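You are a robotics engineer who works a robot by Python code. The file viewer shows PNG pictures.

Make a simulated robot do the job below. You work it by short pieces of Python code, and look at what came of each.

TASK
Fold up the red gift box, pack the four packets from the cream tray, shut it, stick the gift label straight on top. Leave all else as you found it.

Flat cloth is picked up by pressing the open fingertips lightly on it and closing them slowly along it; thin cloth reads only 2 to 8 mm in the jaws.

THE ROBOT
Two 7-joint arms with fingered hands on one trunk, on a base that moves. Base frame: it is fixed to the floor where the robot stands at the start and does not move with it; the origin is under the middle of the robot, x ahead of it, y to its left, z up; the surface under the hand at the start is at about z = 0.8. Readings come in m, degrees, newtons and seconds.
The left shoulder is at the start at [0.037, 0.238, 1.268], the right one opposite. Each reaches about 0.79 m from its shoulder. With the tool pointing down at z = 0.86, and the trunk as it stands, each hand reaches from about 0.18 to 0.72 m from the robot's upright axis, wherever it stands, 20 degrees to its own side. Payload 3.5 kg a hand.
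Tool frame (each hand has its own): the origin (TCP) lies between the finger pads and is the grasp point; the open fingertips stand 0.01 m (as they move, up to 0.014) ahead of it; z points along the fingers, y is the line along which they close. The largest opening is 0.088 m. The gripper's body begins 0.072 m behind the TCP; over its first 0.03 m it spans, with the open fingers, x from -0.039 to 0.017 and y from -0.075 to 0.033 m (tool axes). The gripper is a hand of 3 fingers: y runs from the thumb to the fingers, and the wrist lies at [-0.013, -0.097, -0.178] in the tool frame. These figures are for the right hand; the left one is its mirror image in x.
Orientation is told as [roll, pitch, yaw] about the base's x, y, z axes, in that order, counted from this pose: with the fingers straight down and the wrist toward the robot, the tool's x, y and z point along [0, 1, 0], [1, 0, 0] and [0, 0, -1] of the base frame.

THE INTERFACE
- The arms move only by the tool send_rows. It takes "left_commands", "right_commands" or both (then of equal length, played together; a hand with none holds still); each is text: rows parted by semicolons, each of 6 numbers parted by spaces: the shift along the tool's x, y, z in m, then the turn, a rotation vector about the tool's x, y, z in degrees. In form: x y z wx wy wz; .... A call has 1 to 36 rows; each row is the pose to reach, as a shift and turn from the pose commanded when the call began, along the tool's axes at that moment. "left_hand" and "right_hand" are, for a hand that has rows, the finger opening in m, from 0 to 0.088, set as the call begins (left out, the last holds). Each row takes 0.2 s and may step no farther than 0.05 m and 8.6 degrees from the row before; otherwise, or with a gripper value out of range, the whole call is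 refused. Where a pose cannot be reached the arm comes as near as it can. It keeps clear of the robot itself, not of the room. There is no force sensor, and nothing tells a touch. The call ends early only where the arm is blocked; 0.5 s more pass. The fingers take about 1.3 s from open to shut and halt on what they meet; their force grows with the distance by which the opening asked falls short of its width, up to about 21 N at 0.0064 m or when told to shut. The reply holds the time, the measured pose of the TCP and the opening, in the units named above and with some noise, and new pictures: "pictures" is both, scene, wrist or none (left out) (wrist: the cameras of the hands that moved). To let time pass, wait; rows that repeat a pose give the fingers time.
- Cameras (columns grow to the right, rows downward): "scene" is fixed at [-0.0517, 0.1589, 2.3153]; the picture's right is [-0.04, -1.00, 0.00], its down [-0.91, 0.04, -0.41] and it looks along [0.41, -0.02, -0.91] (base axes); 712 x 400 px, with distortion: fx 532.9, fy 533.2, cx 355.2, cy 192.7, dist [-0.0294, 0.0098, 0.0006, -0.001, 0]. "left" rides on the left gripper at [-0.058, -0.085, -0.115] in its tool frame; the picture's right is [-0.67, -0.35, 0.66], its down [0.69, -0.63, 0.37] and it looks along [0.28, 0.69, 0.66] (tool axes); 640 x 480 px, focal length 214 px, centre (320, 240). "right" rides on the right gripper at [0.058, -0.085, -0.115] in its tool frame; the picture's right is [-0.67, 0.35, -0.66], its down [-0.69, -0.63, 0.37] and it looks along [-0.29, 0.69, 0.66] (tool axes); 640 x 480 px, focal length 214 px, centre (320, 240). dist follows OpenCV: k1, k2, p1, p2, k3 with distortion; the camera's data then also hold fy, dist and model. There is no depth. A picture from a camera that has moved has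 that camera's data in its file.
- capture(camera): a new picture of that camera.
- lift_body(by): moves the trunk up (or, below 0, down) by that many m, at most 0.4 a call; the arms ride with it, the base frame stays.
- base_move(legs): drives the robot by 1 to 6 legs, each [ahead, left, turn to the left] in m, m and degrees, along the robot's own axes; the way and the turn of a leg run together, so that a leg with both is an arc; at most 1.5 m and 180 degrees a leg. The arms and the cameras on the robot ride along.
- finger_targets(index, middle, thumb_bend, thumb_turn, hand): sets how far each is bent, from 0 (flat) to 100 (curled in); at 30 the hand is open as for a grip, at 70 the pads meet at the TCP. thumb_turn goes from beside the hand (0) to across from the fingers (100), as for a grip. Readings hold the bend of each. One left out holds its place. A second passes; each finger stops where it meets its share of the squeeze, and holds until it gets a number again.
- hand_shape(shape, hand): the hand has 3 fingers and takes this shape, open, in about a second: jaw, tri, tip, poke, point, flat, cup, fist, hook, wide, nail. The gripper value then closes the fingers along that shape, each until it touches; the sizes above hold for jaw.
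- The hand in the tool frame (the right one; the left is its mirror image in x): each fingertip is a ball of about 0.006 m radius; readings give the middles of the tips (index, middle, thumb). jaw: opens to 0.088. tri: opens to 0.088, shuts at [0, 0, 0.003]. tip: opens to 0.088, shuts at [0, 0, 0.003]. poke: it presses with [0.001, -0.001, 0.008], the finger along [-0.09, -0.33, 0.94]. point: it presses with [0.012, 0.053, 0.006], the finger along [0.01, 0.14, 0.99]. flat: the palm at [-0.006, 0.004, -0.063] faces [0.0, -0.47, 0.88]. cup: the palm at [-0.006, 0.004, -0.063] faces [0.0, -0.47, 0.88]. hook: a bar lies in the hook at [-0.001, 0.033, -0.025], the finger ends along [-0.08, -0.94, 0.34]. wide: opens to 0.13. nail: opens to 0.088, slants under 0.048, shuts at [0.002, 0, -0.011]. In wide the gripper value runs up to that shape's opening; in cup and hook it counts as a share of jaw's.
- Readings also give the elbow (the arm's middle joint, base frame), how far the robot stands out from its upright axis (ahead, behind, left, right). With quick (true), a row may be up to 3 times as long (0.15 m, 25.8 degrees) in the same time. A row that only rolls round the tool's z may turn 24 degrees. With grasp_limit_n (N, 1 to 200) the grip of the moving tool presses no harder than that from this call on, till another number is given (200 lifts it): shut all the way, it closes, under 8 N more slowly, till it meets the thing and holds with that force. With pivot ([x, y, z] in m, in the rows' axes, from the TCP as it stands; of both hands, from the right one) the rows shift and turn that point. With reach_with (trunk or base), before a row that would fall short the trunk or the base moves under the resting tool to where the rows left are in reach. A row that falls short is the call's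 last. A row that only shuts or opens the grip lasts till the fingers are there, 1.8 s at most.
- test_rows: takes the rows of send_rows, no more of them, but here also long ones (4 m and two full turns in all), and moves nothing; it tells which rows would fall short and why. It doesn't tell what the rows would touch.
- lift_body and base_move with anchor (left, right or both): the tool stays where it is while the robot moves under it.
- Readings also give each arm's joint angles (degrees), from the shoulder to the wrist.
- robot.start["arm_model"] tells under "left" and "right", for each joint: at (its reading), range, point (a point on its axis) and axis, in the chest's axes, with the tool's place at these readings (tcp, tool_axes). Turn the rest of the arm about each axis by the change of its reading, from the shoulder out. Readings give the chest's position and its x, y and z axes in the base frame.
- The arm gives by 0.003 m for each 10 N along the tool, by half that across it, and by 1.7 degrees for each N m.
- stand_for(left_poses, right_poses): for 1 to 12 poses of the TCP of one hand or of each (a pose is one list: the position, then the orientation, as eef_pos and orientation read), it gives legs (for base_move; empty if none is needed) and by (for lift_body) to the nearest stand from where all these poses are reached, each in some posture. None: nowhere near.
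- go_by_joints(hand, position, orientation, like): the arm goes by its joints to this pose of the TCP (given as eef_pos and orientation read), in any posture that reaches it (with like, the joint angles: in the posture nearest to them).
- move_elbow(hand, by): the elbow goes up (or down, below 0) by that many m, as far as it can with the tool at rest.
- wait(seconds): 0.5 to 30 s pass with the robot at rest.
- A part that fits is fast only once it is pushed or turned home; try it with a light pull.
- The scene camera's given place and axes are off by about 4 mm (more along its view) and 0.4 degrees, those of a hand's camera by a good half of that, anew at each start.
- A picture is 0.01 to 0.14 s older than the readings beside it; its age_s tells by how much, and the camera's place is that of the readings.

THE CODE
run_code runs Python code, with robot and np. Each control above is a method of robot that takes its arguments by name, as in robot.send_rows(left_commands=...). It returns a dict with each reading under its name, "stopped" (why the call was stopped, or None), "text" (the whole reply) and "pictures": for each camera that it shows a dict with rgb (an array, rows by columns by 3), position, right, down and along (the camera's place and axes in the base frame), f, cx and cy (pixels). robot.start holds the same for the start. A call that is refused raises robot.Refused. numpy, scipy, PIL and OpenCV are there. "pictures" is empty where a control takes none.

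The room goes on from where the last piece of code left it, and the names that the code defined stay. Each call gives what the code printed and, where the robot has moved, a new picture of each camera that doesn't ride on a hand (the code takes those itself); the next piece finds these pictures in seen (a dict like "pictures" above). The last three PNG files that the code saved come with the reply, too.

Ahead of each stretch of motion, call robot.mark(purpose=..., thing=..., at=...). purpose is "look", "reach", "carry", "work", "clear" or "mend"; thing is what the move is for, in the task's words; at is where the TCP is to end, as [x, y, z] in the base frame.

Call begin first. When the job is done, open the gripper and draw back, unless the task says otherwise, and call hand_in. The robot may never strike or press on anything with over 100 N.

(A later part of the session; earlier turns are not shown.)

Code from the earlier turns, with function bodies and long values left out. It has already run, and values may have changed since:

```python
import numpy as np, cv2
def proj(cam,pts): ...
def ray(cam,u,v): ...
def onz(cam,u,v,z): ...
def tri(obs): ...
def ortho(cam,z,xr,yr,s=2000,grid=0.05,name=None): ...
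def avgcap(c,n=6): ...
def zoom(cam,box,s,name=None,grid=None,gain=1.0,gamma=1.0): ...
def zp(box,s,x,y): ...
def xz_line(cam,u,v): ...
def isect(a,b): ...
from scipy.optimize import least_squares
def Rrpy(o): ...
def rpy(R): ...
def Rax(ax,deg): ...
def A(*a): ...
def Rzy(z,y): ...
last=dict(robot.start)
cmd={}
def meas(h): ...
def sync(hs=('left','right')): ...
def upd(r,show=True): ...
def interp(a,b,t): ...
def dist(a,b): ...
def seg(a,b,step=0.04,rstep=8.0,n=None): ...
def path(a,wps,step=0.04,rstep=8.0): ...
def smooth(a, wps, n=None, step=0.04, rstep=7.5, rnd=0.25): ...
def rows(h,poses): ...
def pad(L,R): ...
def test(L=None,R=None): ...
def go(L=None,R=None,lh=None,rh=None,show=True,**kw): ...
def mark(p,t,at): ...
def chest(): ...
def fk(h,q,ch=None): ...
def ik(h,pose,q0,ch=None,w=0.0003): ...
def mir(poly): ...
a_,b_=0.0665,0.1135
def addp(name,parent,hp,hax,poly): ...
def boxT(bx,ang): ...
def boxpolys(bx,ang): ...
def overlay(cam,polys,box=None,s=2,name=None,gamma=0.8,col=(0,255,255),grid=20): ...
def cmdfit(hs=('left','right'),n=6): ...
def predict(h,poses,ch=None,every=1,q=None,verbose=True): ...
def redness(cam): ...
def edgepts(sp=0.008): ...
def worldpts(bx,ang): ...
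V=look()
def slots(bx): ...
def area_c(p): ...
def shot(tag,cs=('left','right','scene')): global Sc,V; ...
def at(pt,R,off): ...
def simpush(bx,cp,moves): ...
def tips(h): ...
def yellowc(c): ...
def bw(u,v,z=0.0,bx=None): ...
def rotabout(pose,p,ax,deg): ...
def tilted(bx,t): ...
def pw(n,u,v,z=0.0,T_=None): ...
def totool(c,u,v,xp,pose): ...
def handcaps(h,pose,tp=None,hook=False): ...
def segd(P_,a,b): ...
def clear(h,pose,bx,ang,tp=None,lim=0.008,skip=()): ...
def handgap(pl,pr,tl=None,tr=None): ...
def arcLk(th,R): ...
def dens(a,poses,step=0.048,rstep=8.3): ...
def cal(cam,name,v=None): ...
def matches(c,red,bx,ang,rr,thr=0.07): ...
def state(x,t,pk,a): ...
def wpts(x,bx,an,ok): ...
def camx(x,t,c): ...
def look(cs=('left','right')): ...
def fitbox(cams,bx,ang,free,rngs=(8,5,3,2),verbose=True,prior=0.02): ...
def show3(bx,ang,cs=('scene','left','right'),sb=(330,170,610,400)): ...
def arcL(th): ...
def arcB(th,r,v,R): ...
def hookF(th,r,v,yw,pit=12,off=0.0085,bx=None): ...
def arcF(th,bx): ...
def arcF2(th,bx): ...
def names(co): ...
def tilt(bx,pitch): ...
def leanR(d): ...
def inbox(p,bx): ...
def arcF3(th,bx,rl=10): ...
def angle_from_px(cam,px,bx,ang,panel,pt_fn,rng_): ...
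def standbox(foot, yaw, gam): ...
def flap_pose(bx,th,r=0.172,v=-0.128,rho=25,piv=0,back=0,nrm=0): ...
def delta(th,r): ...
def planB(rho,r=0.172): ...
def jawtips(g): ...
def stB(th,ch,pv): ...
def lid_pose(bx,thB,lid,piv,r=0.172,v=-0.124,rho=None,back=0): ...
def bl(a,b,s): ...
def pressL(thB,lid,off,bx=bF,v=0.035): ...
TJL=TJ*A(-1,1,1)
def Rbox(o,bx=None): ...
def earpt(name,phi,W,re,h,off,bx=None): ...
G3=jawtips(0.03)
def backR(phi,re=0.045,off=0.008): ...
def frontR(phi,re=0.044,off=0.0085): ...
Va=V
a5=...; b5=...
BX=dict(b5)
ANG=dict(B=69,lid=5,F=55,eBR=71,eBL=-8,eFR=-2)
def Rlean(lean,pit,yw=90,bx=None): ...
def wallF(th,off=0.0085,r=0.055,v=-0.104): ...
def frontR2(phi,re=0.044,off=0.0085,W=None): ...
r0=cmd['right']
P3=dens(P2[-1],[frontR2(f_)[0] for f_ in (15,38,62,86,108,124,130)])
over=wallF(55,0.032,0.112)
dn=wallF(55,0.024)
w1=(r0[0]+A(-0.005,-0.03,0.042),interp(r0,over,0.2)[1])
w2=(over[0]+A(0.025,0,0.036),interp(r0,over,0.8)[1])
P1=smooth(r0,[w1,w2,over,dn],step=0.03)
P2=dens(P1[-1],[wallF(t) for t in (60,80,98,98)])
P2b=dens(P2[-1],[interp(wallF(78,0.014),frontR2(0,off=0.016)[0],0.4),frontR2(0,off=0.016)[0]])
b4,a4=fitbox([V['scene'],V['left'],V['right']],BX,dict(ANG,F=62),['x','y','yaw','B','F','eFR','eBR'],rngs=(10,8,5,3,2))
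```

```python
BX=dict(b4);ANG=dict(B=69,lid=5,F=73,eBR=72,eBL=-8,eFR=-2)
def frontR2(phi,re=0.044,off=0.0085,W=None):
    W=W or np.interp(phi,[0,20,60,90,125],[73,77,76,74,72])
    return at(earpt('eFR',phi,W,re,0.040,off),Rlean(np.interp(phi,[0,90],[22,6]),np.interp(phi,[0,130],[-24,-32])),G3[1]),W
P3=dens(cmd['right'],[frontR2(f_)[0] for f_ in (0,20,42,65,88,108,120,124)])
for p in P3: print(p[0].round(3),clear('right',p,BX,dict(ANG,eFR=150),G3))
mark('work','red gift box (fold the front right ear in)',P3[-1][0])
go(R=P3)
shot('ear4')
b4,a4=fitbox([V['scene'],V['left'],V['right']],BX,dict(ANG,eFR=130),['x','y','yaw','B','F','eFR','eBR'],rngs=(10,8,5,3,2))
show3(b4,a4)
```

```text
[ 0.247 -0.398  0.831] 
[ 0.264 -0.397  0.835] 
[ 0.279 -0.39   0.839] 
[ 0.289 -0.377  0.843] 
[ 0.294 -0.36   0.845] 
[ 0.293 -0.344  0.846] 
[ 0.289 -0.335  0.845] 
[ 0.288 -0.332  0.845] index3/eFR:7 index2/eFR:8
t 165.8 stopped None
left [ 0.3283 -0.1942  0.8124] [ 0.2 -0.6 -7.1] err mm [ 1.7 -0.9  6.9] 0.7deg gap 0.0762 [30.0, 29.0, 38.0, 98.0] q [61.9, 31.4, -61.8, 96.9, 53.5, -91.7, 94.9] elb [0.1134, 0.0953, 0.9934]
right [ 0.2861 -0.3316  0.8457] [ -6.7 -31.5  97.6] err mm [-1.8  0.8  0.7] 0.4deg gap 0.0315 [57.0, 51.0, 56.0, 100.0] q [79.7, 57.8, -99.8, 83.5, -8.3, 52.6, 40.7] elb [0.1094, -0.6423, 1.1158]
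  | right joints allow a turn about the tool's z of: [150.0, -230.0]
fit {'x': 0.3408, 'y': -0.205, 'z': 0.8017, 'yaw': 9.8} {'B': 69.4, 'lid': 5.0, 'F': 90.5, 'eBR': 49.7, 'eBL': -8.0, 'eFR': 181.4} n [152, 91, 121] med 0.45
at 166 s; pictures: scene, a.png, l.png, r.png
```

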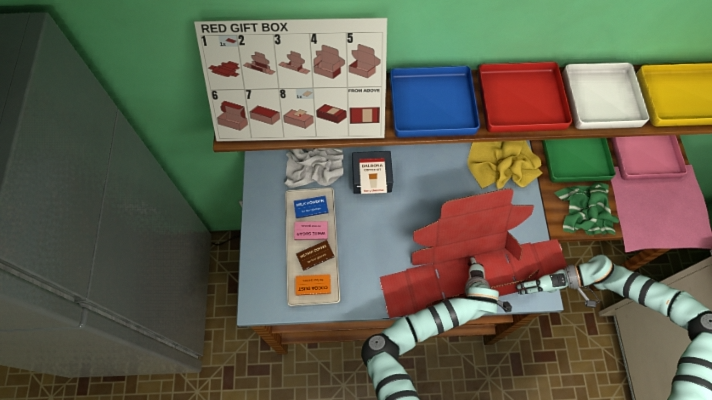

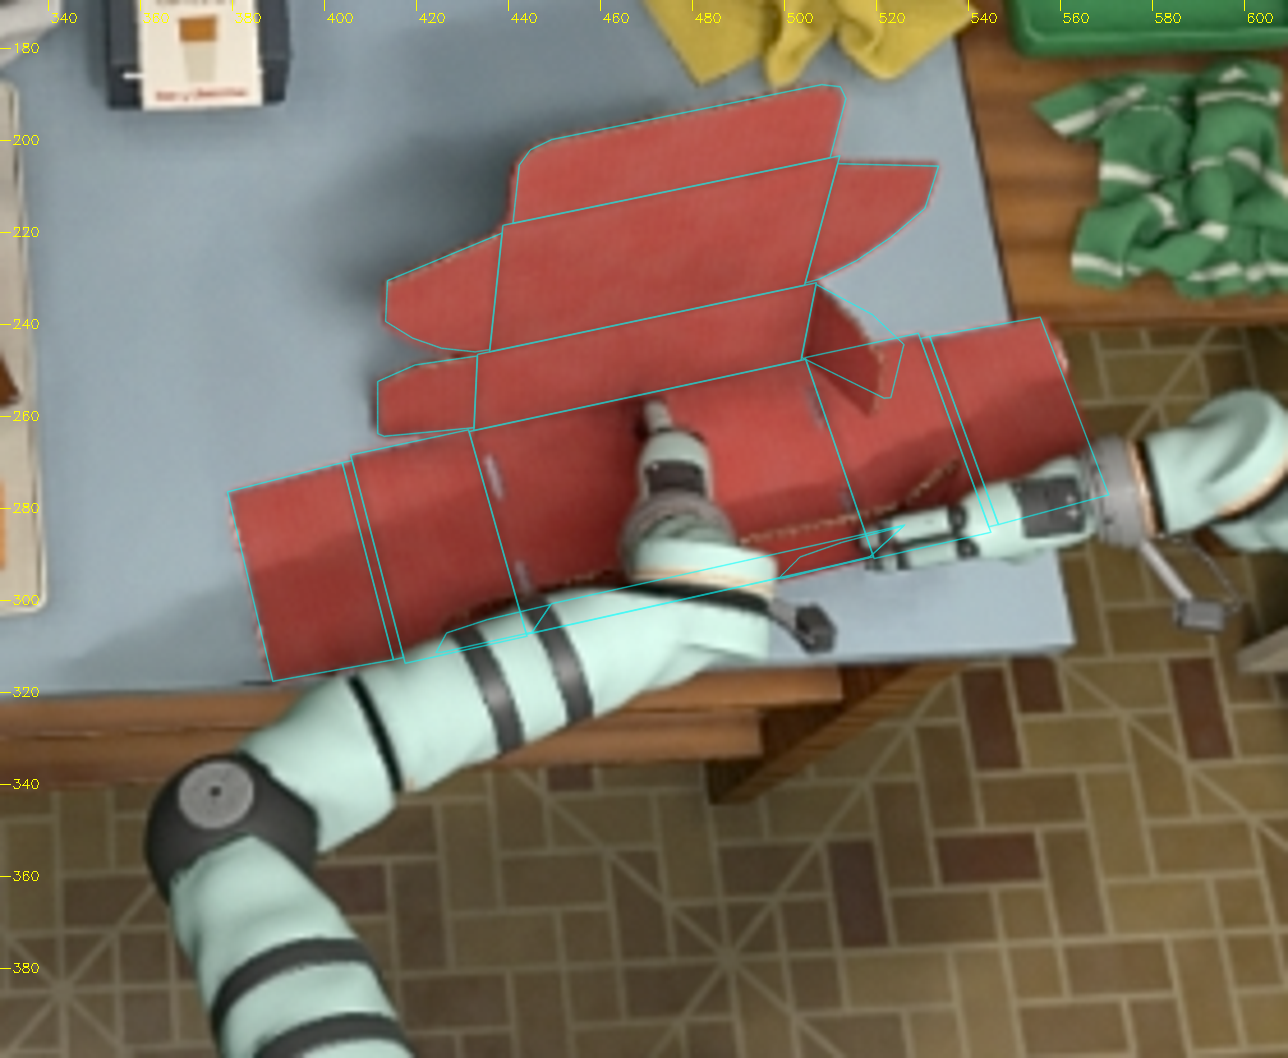

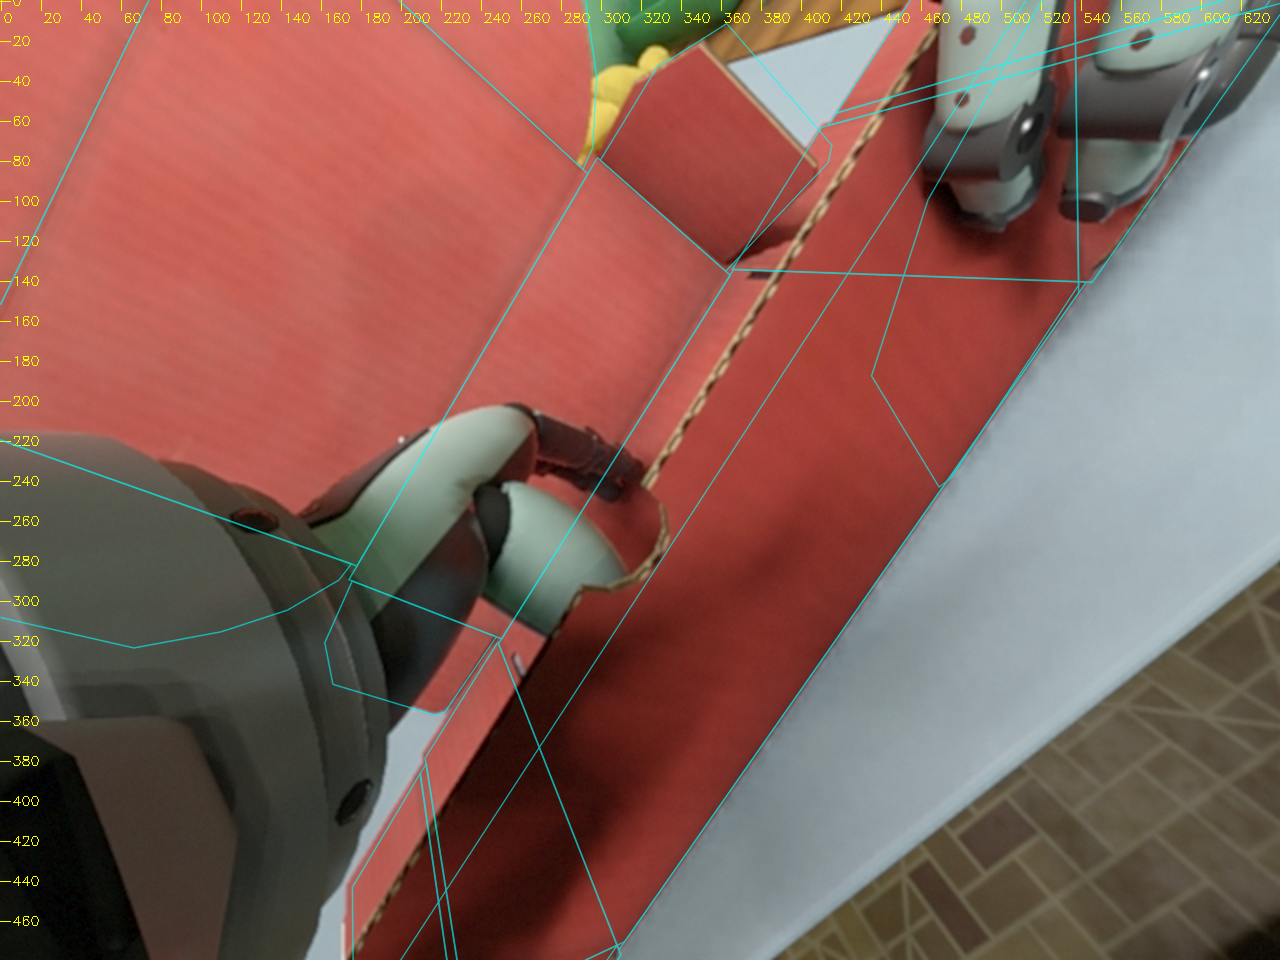

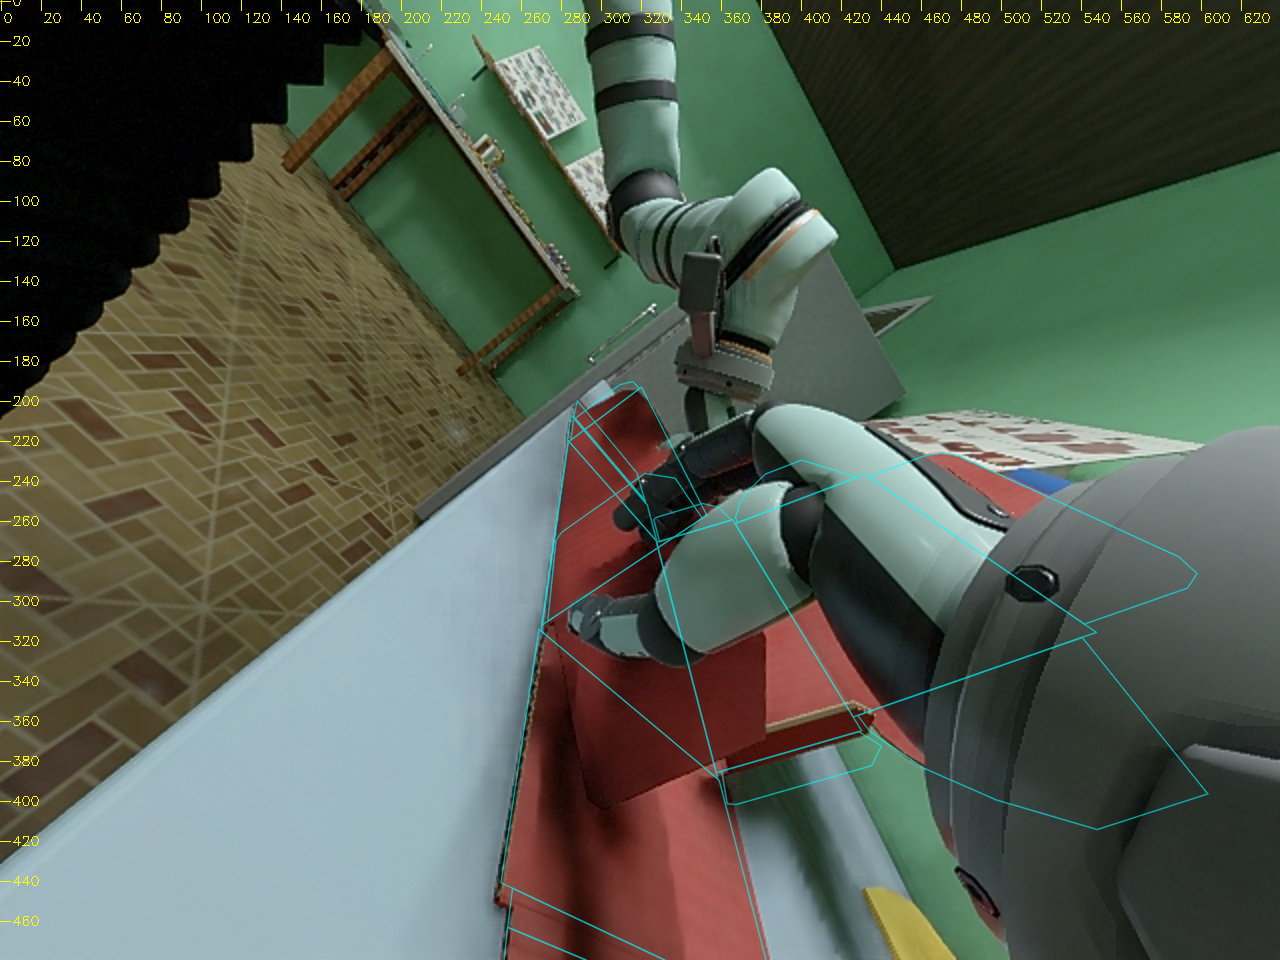

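```python
best=[]
for F_ in (100,106):
    for e_ in (20,35):
        b5,a5=fitbox([V['scene'],V['left'],V['right']],b4,dict(ANG,F=F_,eFR=e_,eBR=70),['x','y','yaw','B','F','eFR','eBR'],rngs=(6,4,3,2))
def px2ang(cam,px,bx,ang,panel,pts,free,x0):
    def res(v):
        T_=boxT(bx,dict(ang,**dict(zip(free,v))))[panel];return (proj(cam,np.array(pts)@T_[0].T+T_[1])-np.array(px)).ravel()
    s=least_squares(res,x0);return s.x.round(1),s.fun.round(1)
print(px2ang(V['right'],[(298,402),(382,370)],b4,ANG,'eFR',[(-0.071,-0.171,0),(-0.127,-0.1722,0)],['F','eFR'],[103,25]))
print(inbox(tips('right'),b4).round(3),inbox(tips('left'),b4).round(3))
```

```text
fit {'x': 0.341, 'y': -0.2065, 'z': 0.8017, 'yaw': 9.8} {'B': 69.3, 'lid': 5.0, 'F': 99.3, 'eBR': 73.2, 'eBL': -8.0, 'eFR': 20.0} n [143, 84, 143] med 0.47
fit {'x': 0.341, 'y': -0.2065, 'z': 0.8017, 'yaw': 9.8} {'B': 69.3, 'lid': 5.0, 'F': 99.3, 'eBR': 73.2, 'eBL': -8.0, 'eFR': 35.0} n [143, 84, 143] med 0.47
fit {'x': 0.341, 'y': -0.2065, 'z': 0.8017, 'yaw': 9.8} {'B': 69.3, 'lid': 5.0, 'F': 99.3, 'eBR': 73.2, 'eBL': -8.0, 'eFR': 20.0} n [143, 84, 144] med 0.47
fit {'x': 0.341, 'y': -0.2065, 'z': 0.8017, 'yaw': 9.8} {'B': 69.3, 'lid': 5.0, 'F': 99.3, 'eBR': 73.2, 'eBL': -8.0, 'eFR': 35.0} n [143, 84, 144] med 0.47
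(array([100.6,  35.2]), array([-1.1, -2.5, -4.8, -1.3]))
[[-0.079 -0.096  0.051]
 [-0.067 -0.092  0.055]
 [-0.076 -0.132  0.031]] [[ 0.037 -0.007  0.009]
 [ 0.041  0.007  0.009]
 [-0.05   0.025  0.008]]
at 166 s; pictures: none, as the robot has not moved
```

```python
BX=dict(b5);ANG=dict(B=69,lid=5,F=74,eBR=72,eBL=-8,eFR=22)
def frontR(phi,re=0.047,off=0.0085,h=0.036,W=None):
    W=W or np.interp(phi,[20,45,70,100,130],[74,82,80,75,72])
    Rm=Rbox([np.interp(phi,[20,130],[10,-2]),np.interp(phi,[20,130],[-14,-22]),np.interp(phi,[20,130],[42,80])])
    return at(earpt('eFR',phi,W,re,h,off),Rm,G3[2]),W
r0=cmd['right'];Rb_=Rax('z',BX['yaw'])
top=frontR(22,off=0.019,h=0.098,re=0.05,W=74)[0]
w1=(r0[0]+Rb_@A(-0.034,-0.018,0.008),r0[1]);w2=(r0[0]+Rb_@A(-0.042,-0.04,0.062),interp(r0,top,0.45)[1])
P1=smooth(r0,[w1,w2,top],step=0.03)
for p in P1: print(p[0].round(3),clear('right',p,BX,ANG,G3,lim=0.012),'|',np.round(handgap(cmd['left'],p,None,G3)[0],3))
for phi in (22,45,70,90,110,130):
    p,W=frontR(phi);print(phi,p[0].round(3),clear('right',p,BX,dict(ANG,F=W,eFR=phi),G3),'|',np.round(handgap(cmd['left'],p,None,G3)[0],3))
print(test(R=P1)[:60]);o=predict('right',P1)
```

```text
[ 0.274 -0.343  0.849] middle3/F:-3 middle2/F:-2 middle2/eFR:-1 index2/F:0 middle3/eFR:0 index3/F:2 index2/eFR:3 index3/eFR:5 middle1/F:10 middle1/eFR:10 index1/F:11 | 0.074
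[ 0.258 -0.36   0.865] middle3/F:4 middle3/eFR:4 middle2/F:9 middle2/eFR:9 | 0.083
[ 0.255 -0.369  0.885]  | 0.087
[ 0.257 -0.374  0.898]  | 0.091
[ 0.264 -0.375  0.905]  | 0.094
[ 0.274 -0.373  0.907]  | 0.097
[ 0.285 -0.37   0.906]  | 0.101
[ 0.29  -0.369  0.906]  | 0.103
22 [ 0.314 -0.358  0.849] thumb3/eFR:1 thumb2/eFR:7 | 0.113
45 [ 0.332 -0.345  0.852] thumb3/eFR:1 | 0.097
70 [ 0.339 -0.327  0.856] thumb3/eFR:1 | 0.078
90 [ 0.337 -0.311  0.859] thumb3/eFR:1 | 0.064
110 [ 0.33  -0.295  0.862] thumb3/eFR:1 | 0.05
130 [ 0.318 -0.281  0.861] thumb3/eFR:1 | 0.04
every row is in reach
right fingertips at the last pose, as 
right max err 0.0mm 0.0deg elbow z min 1.117 end [ 0.082 -0.663  1.229] wrist z 0.95 1.051 q [ 106.   70. -122.  109.   13.    9.   86.]
at 168 s; pictures: scene
```

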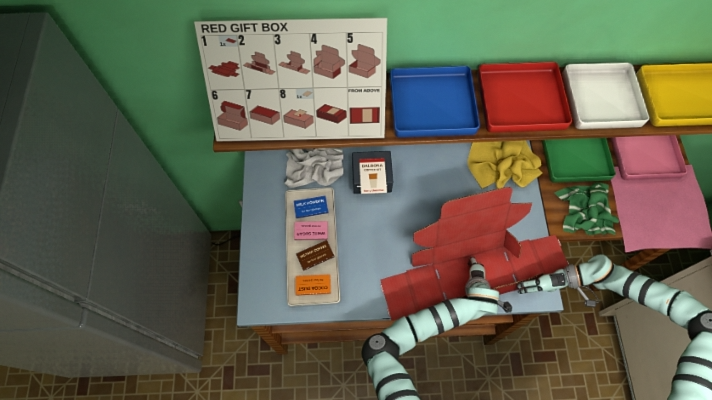

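```python
w1=(r0[0]+Rb_@A(-0.040,-0.018,0.006),r0[1]);w2=(r0[0]+Rb_@A(-0.046,-0.04,0.066),interp(r0,top,0.45)[1])
P1=smooth(r0,[w1,w2,top],step=0.03)
mark('mend','red gift box (front right ear, from above)',top[0])
go(R=P1)
shot('ear5')
b4,a4=fitbox([V['scene'],V['left'],V['right']],dict(BX,yaw=11),ANG,['x','y','yaw','B','F','eFR','eBR'],rngs=(10,8,5,3,2))
show3(b4,a4)
```

```text
t 170.9 stopped None
left [ 0.3275 -0.1953  0.8129] [ 0.1 -1.2 -7.3] err mm [ 0.9 -2.   7.4] 1.2deg gap 0.0756 [30.0, 30.0, 38.0, 97.0] q [61.6, 31.3, -62.1, 97.4, 52.5, -91.4, 95.1] elb [0.1128, 0.0937, 0.9935]
right [ 0.2921 -0.3691  0.9057] [  9.9 -14.2  52.3] err mm [ 2.  -0.1 -0.7] 0.2deg gap 0.0297 [57.0, 56.0, 56.0, 100.0] q [105.9, 70.1, -120.8, 109.3, 9.5, 8.8, 89.5] elb [0.08, -0.6615, 1.2293]
  | right joints allow a turn about the tool's z of: [160.0, -360.0]
fit {'x': 0.342, 'y': -0.207, 'z': 0.8017, 'yaw': 11.9} {'B': 69.3, 'lid': 5.0, 'F': 72.9, 'eBR': 70.7, 'eBL': -8.0, 'eFR': 9.1} n [164, 90, 180] med 0.38
at 171 s; pictures: scene, a.png, l.png, r.png
```

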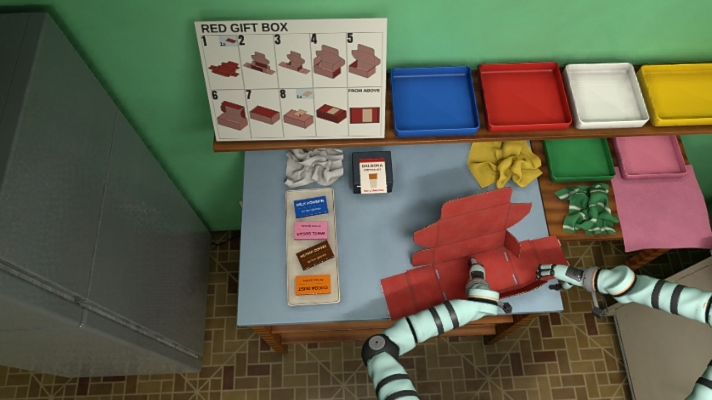

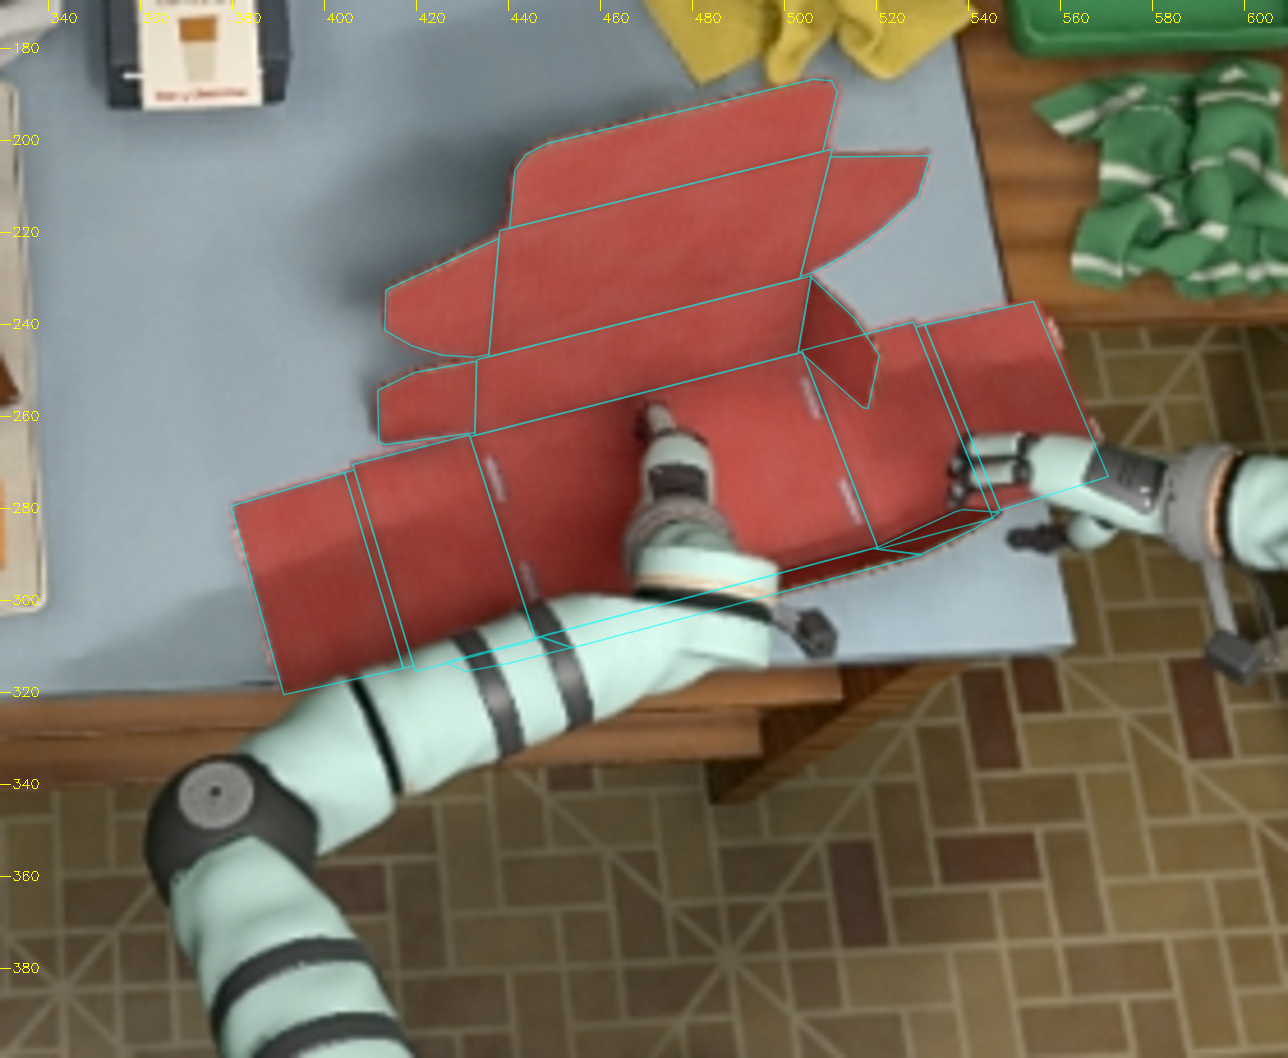

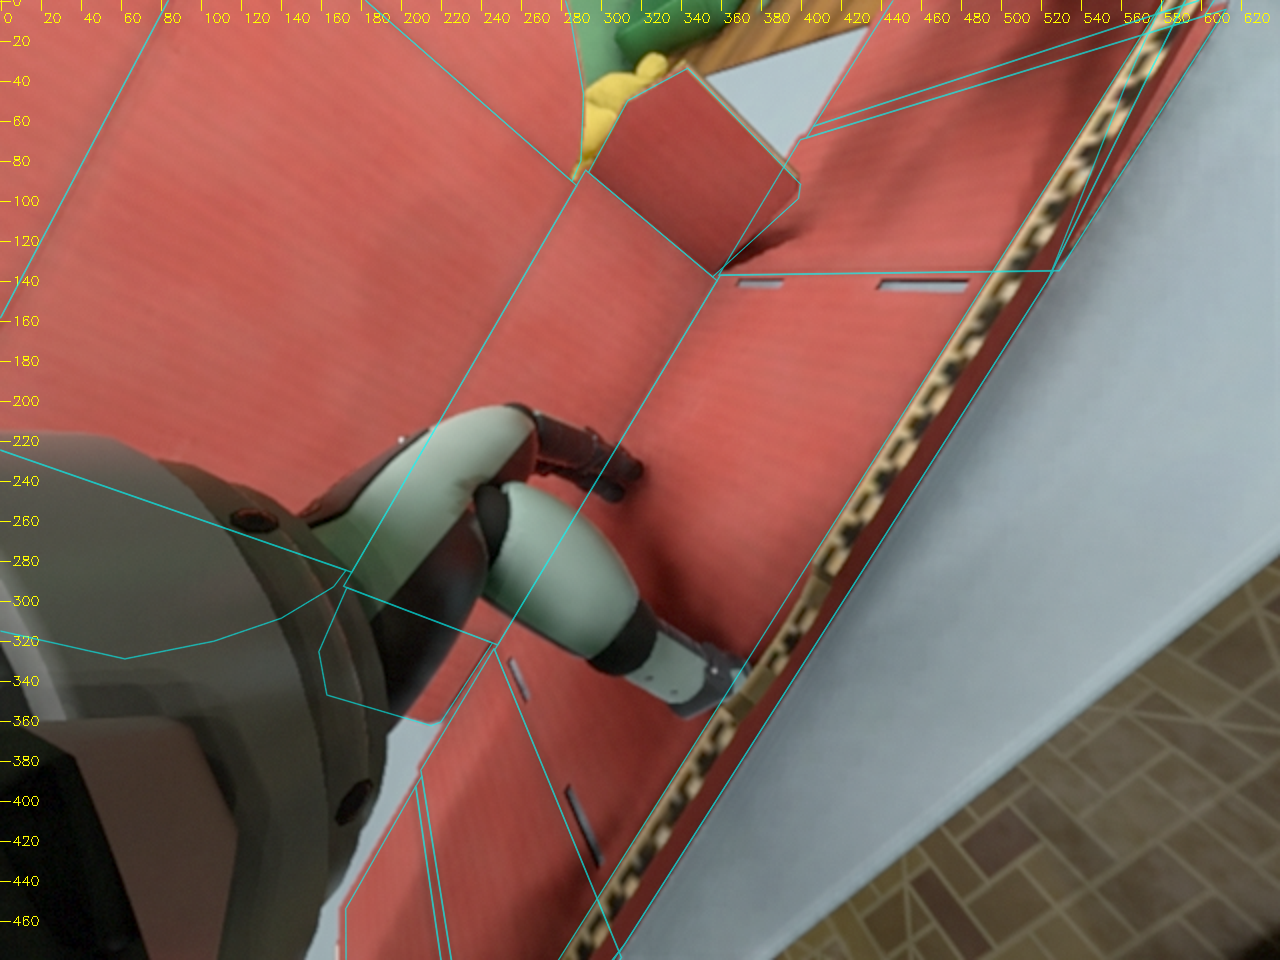

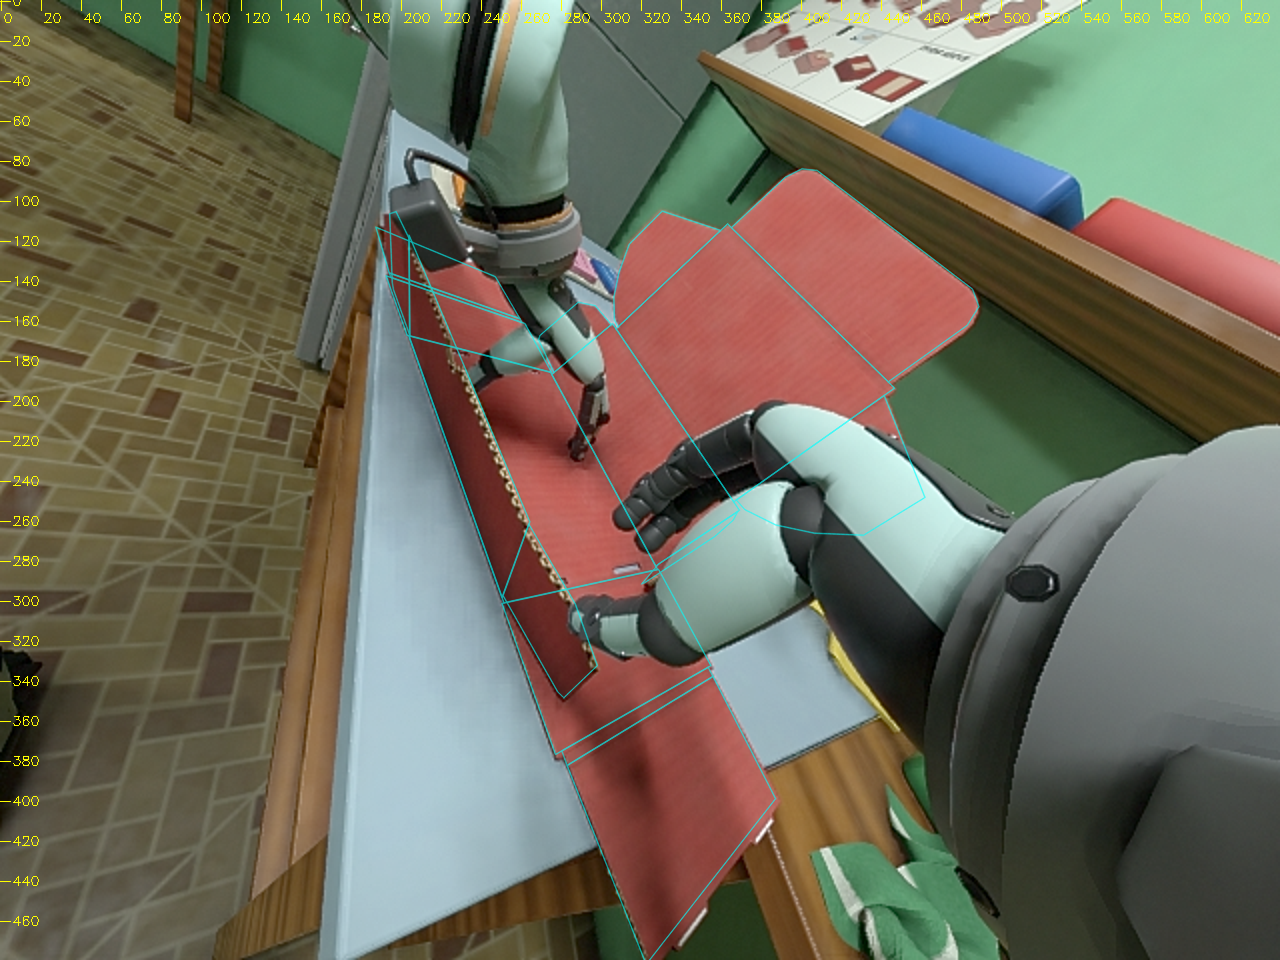

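```python
BX=dict(b4);ANG=dict(B=69,lid=5,F=73,eBR=71,eBL=-8,eFR=9)
def frontR(phi,re=0.049,off=0.0085,h=0.029,W=None):
    W=W or np.interp(phi,[9,30,60,100,130],[73,85,83,76,72])
    Rm=Rbox([np.interp(phi,[9,130],[10,-2]),np.interp(phi,[9,130],[-14,-22]),np.interp(phi,[9,130],[40,80])])
    return at(earpt('eFR',phi,W,re,h,off),Rm,G3[2]),W
P1=dens(cmd['right'],[frontR(9,off=0.018,h=h_,W=73)[0] for h_ in (0.085,0.058,0.033)])
for p in P1: print(p[0].round(3),clear('right',p,BX,ANG,G3,lim=0.012))
P2=dens(P1[-1],[frontR(f_)[0] for f_ in (10,22,40,62,85,106,122,130)])
for f_ in (10,40,85,130):
    p,W=frontR(f_);print(f_,p[0].round(3),clear('right',p,BX,dict(ANG,F=W,eFR=f_),G3),'|',np.round(handgap(cmd['left'],p,None,G3)[0],3))
mark('work','red gift box (fold the front right ear in)',P2[-1][0])
go(R=P1+P2)
shot('ear6')
b4,a4=fitbox([V['scene'],V['left'],V['right']],BX,dict(ANG,eFR=128),['x','y','yaw','B','F','eFR','eBR'],rngs=(8,5,3,2))
show3(b4,a4)
```

```text
[ 0.289 -0.371  0.89 ] 
[ 0.297 -0.37   0.864] index3/eFR:9 thumb3/eFR:10
[ 0.304 -0.368  0.84 ] index3/eFR:9 thumb3/eFR:10 thumb2/eFR:11
10 [ 0.315 -0.364  0.84 ] thumb2/eFR:1 thumb3/eFR:1 thumb1/eFR:7 | 0.119
40 [ 0.339 -0.35   0.844] thumb3/eFR:1 | 0.101
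85 [ 0.347 -0.315  0.851] thumb3/eFR:1 | 0.065
130 [ 0.325 -0.28   0.855] thumb3/eFR:1 | 0.038
t 174.3 stopped None
left [ 0.3272 -0.1952  0.8129] [ 0.1 -1.5 -7.3] err mm [ 0.6 -1.9  7.4] 1.5deg gap 0.0762 [30.0, 30.0, 38.0, 97.0] q [61.6, 31.4, -62.1, 97.6, 52.2, -91.3, 95.2] elb [0.1128, 0.0937, 0.9935]
right [ 0.3249 -0.2777  0.8563] [ -2.  -21.9  92. ] err mm [-0.2  2.4  1. ] 0.1deg gap 0.0299 [57.0, 56.0, 56.0, 100.0] q [91.0, 47.6, -106.4, 77.8, -9.2, 43.4, 60.1] elb [0.146, -0.5858, 1.1412]
  | right joints allow a turn about the tool's z of: [150.0, -260.0]
fit {'x': 0.3436, 'y': -0.206, 'z': 0.8017, 'yaw': 11.5} {'B': 69.4, 'lid': 5.0, 'F': 70.1, 'eBR': 71.3, 'eBL': -8.0, 'eFR': 132.5} n [158, 18, 113] med 0.40
at 175 s; pictures: scene, a.png, l.png, r.png
```

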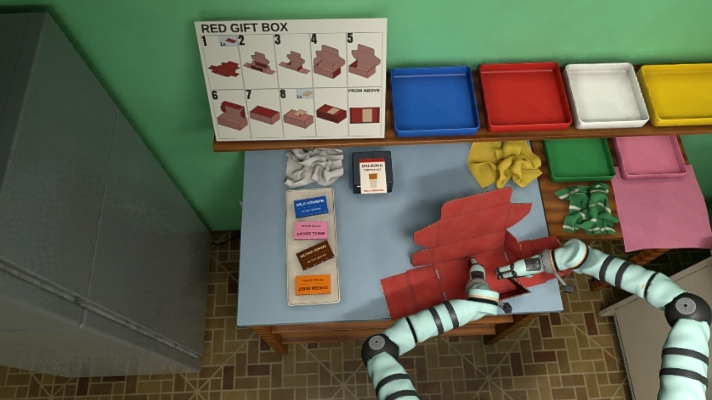

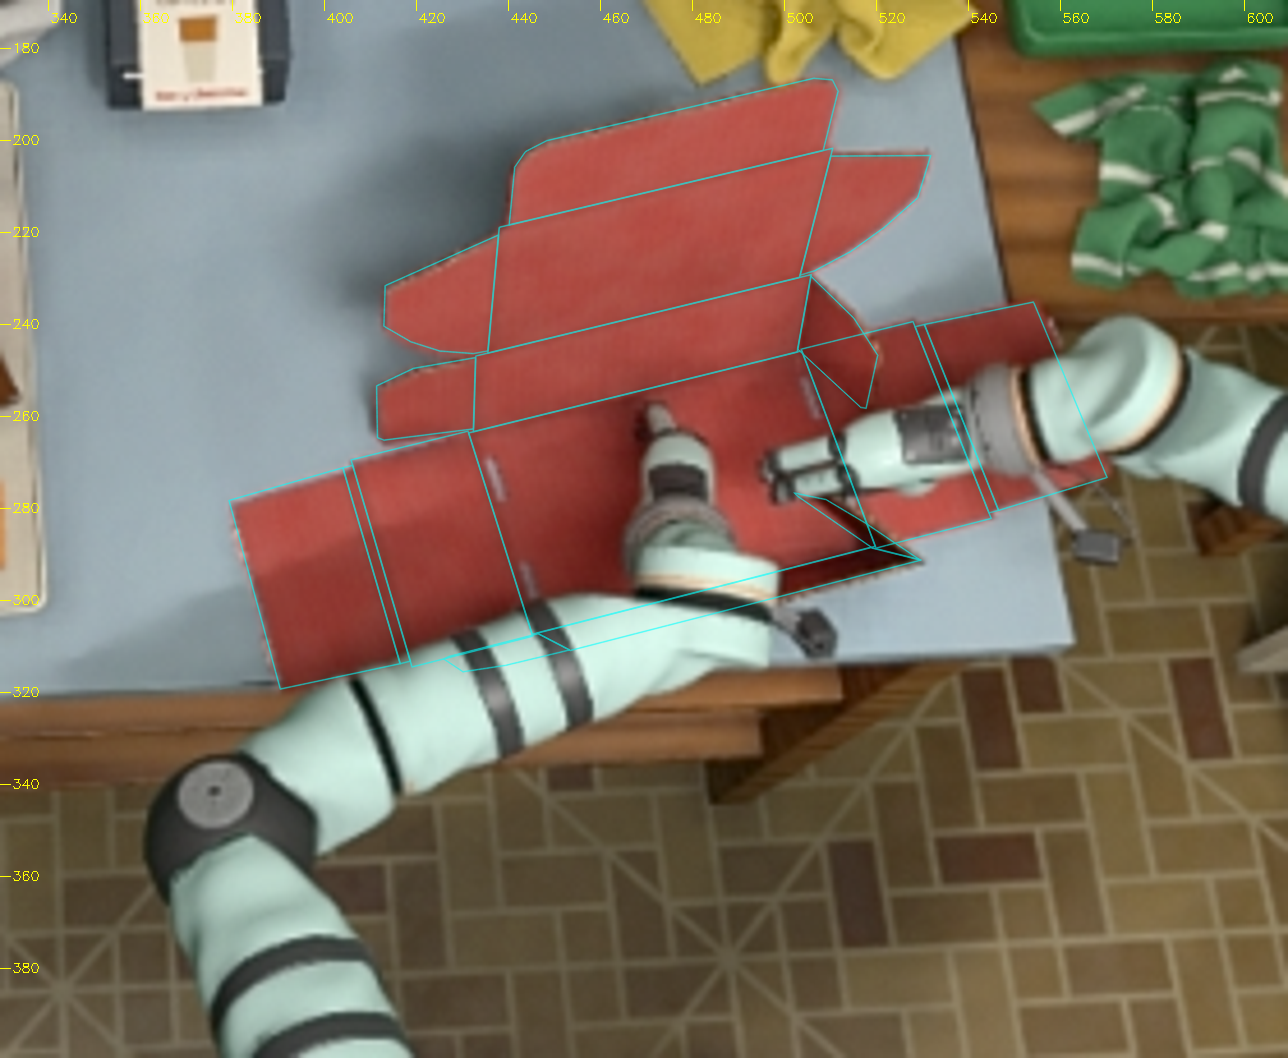

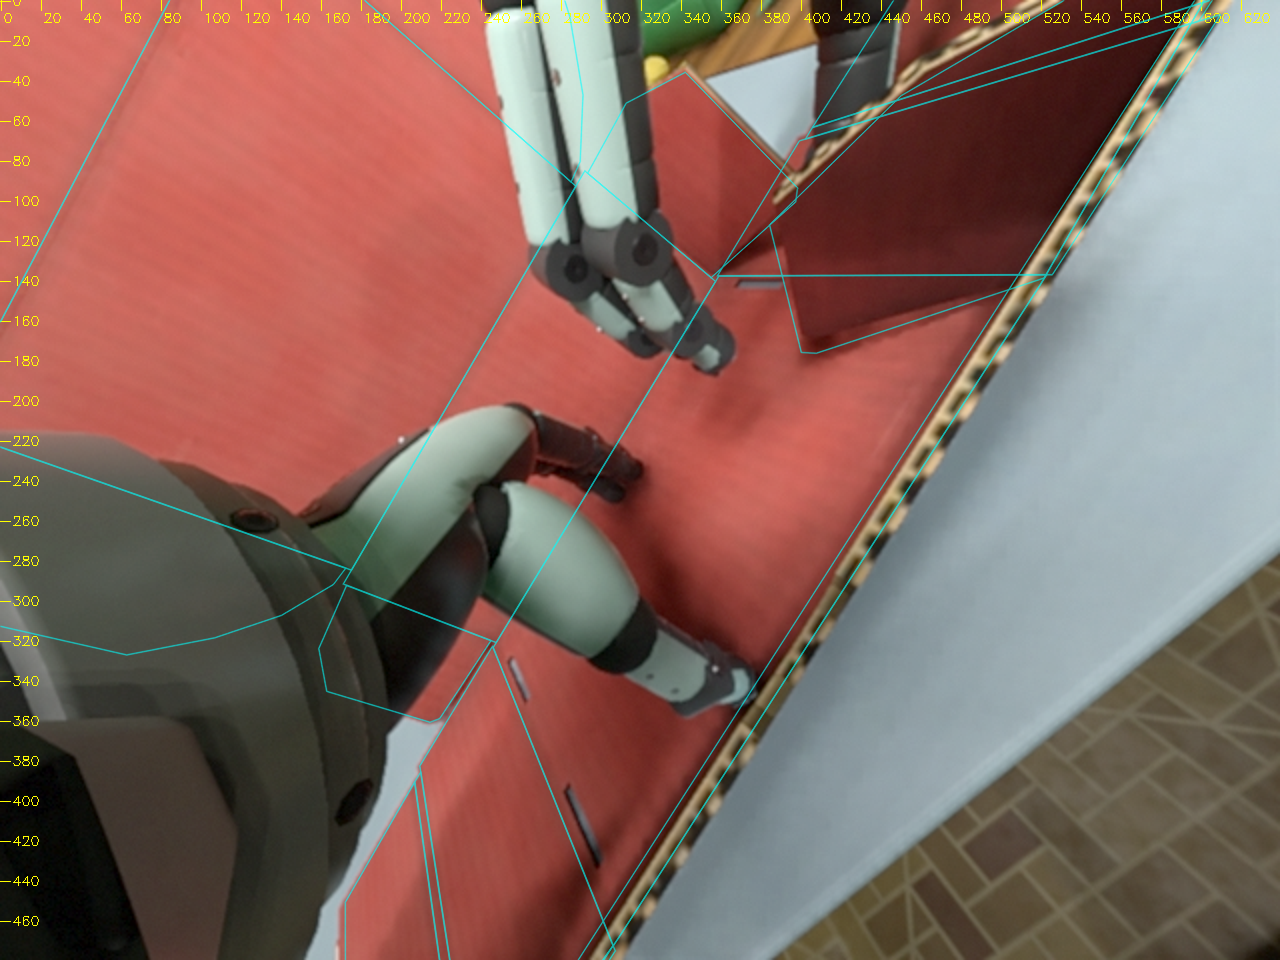

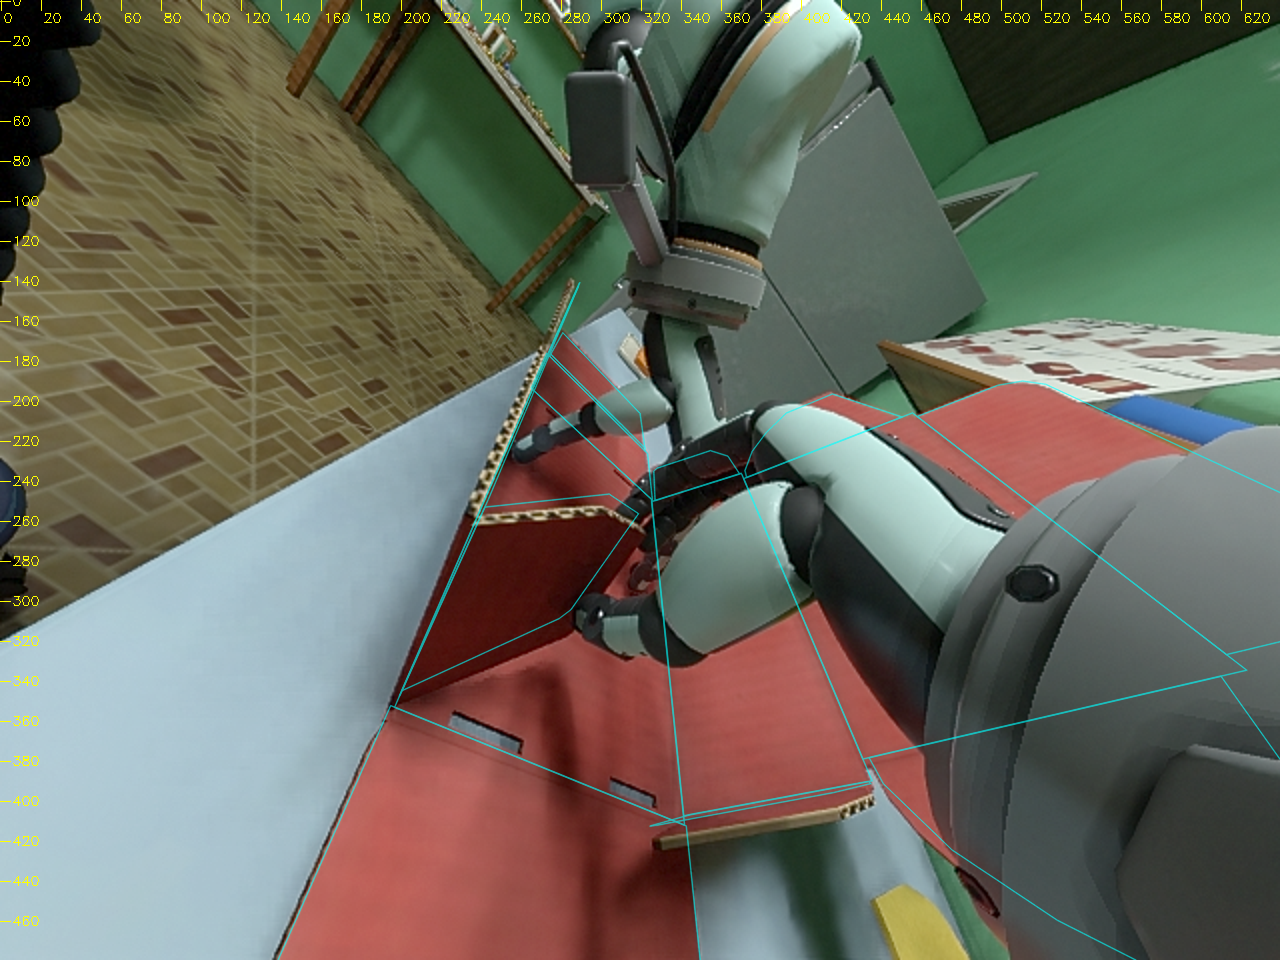

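```python
BX=dict(b4);ANG=dict(B=69,lid=5,F=70,eBR=71,eBL=-8,eFR=70)
G8=jawtips(0.088);MID=lambda g:(jawtips(g)[0]+jawtips(g)[1])/2
def sidept(sig,io,ri,u,off,sd='R',bx=None,a1=None):
    a1=io/2 if a1 is None else a1;T_=boxT(bx or BX,{'S'+sd:sig,'sp'+sd:a1,'I'+sd:io-a1})['I'+sd]
    return T_[0]@A(u,(0.198+ri)*(1 if sd=='L' else -1),-off)+T_[1]
def sideR(sig,io,off=0.0085,g=0.088):
    u=np.interp(sig,[0,20,80],[-0.032,-0.028,0.0]);ri=np.interp(sig+io,[0,50,110,170],[0.058,0.056,0.054,0.05])
    Rm=Rbox([0,-48,np.interp(sig,[0,15,85],[62,64,88])])
    off=off+np.interp(sig,[0,45],[0.012,0])
    return at(sidept(sig,io,ri,u,off),Rm,MID(g))
HL=(bw(0.0,0.036,0,BX),Rbox([0,0,-8]));HL[0][2]=0.8055
st=[(0,0),(12,6),(28,12),(45,14),(62,14),(78,15),(90,18),(94,35),(94,55),(93,72)]
q=A(*last['right_joint angles'])
for sg,io in st:
    p=sideR(sg,io);an=dict(ANG,SR=sg,spR=io/2,IR=io/2,eBR=max(71,min(sg,92)),eFR=max(70,min(sg,92)))
    q,e,pts=ik('right',p,q)
    print(sg,io,p[0].round(3),np.round(e,3),pts[5].round(3),pts[3].round(2),q.round(0),clear('right',p,BX,an,G8),'|',np.round(handgap(HL,p,TJL,G8)[0],3),clear('left',HL,BX,an,TJL,skip=('base',),lim=0.012))
```

```text
0 0 [ 0.351 -0.496  0.745] [0.008 2.258] [ 0.296 -0.683  0.801] [ 0.09 -0.58  0.97] [ 57.  36. -96.  12.  -6. 106.  17.] index2/IR:-7 middle2/IR:-5 index1/IR:-3 index3/IR:-1 middle3/IR:0 middle1/IR:5 | 0.263 middle3/TABLE:-4 index3/TABLE:-3 thumb3/TABLE:-2 middle3/B:9 thumb3/F:9 index3/B:11
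12 6 [ 0.355 -0.496  0.785] [0.    0.108] [ 0.316 -0.689  0.832] [ 0.1  -0.58  0.98] [ 60.  37. -98.  12.  -9. 112.  18.] index2/IR:-6 index3/IR:-1 middle2/IR:0 index1/IR:1 middle3/IR:2 | 0.248 middle3/TABLE:-4 index3/TABLE:-3 thumb3/TABLE:-2 middle3/B:9 thumb3/F:9 index3/B:11
28 12 [ 0.359 -0.479  0.832] [0.   0.04] [ 0.338 -0.676  0.879] [ 0.1  -0.62  1.04] [ 67.  48. -98.  33.  -8. 102.  23.] index2/IR:-2 index3/IR:0 middle2/IR:3 middle3/IR:5 | 0.22 middle3/TABLE:-4 index3/TABLE:-3 thumb3/TABLE:-2 middle3/B:9 thumb3/F:9 index3/B:11
45 14 [ 0.365 -0.448  0.87 ] [0.    0.005] [ 0.363 -0.646  0.916] [ 0.12 -0.62  1.06] [ 72.  48. -99.  37. -10. 102.  26.] index2/IR:0 index3/IR:0 middle3/IR:3 middle2/IR:5 | 0.188 middle3/TABLE:-4 index3/TABLE:-3 thumb3/TABLE:-2 middle3/B:9 thumb3/F:9 index3/B:11
62 14 [ 0.369 -0.413  0.892] [0.    0.009] [ 0.387 -0.61   0.939] [ 0.13 -0.59  1.07] [  77.   44. -100.   35.  -13.  106.   27.] index3/IR:0 middle3/IR:3 index2/IR:6 | 0.159 middle3/TABLE:-4 index3/TABLE:-3 thumb3/TABLE:-2 middle3/B:9 thumb3/F:9 index3/B:11
78 15 [ 0.372 -0.374  0.904] [0.    0.029] [ 0.409 -0.568  0.951] [ 0.15 -0.55  1.07] [  79.   37. -102.   27.  -17.  113.   27.] index3/IR:1 middle3/IR:2 | 0.131 middle3/TABLE:-4 index3/TABLE:-3 thumb3/TABLE:-2 middle3/B:9 thumb3/F:9 index3/B:11
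90 18 [ 0.368 -0.343  0.904] [0.    0.005] [ 0.413 -0.535  0.951] [ 0.15 -0.54  1.07] [  80.   34. -102.   28.  -16.  110.   28.] index3/IR:1 middle3/IR:2 | 0.107 middle3/TABLE:-4 index3/TABLE:-3 thumb3/TABLE:-2 middle3/B:9 thumb3/F:9 index3/B:11
94 35 [ 0.363 -0.318  0.896] [0.    0.014] [ 0.408 -0.51   0.943] [ 0.15 -0.54  1.07] [  80.   34. -101.   33.  -14.  103.   30.] index3/IR:1 middle3/IR:2 | 0.089 middle3/TABLE:-4 index3/TABLE:-3 thumb3/TABLE:-2 middle3/B:9 thumb3/F:9 index3/B:11
94 55 [ 0.36  -0.304  0.883] [0.    0.001] [ 0.405 -0.497  0.93 ] [ 0.15 -0.53  1.06] [  79.   32. -101.   32.  -13.  102.   30.] index3/IR:1 middle3/IR:2 | 0.08 middle3/TABLE:-4 index3/TABLE:-3 thumb3/TABLE:-2 middle3/B:9 thumb3/F:9 index3/B:11
93 72 [ 0.359 -0.299  0.87 ] [0.    0.011] [ 0.404 -0.491  0.917] [ 0.15 -0.52  1.05] [  78.   29. -101.   28.  -14.  103.   29.] index3/IR:1 middle3/IR:2 thumb3/SR:6 | 0.073 middle3/TABLE:-4 index3/TABLE:-3 thumb3/TABLE:-2 middle3/B:9 thumb3/F:9 index3/B:11
at 175 s; pictures: none, as the robot has not moved
```

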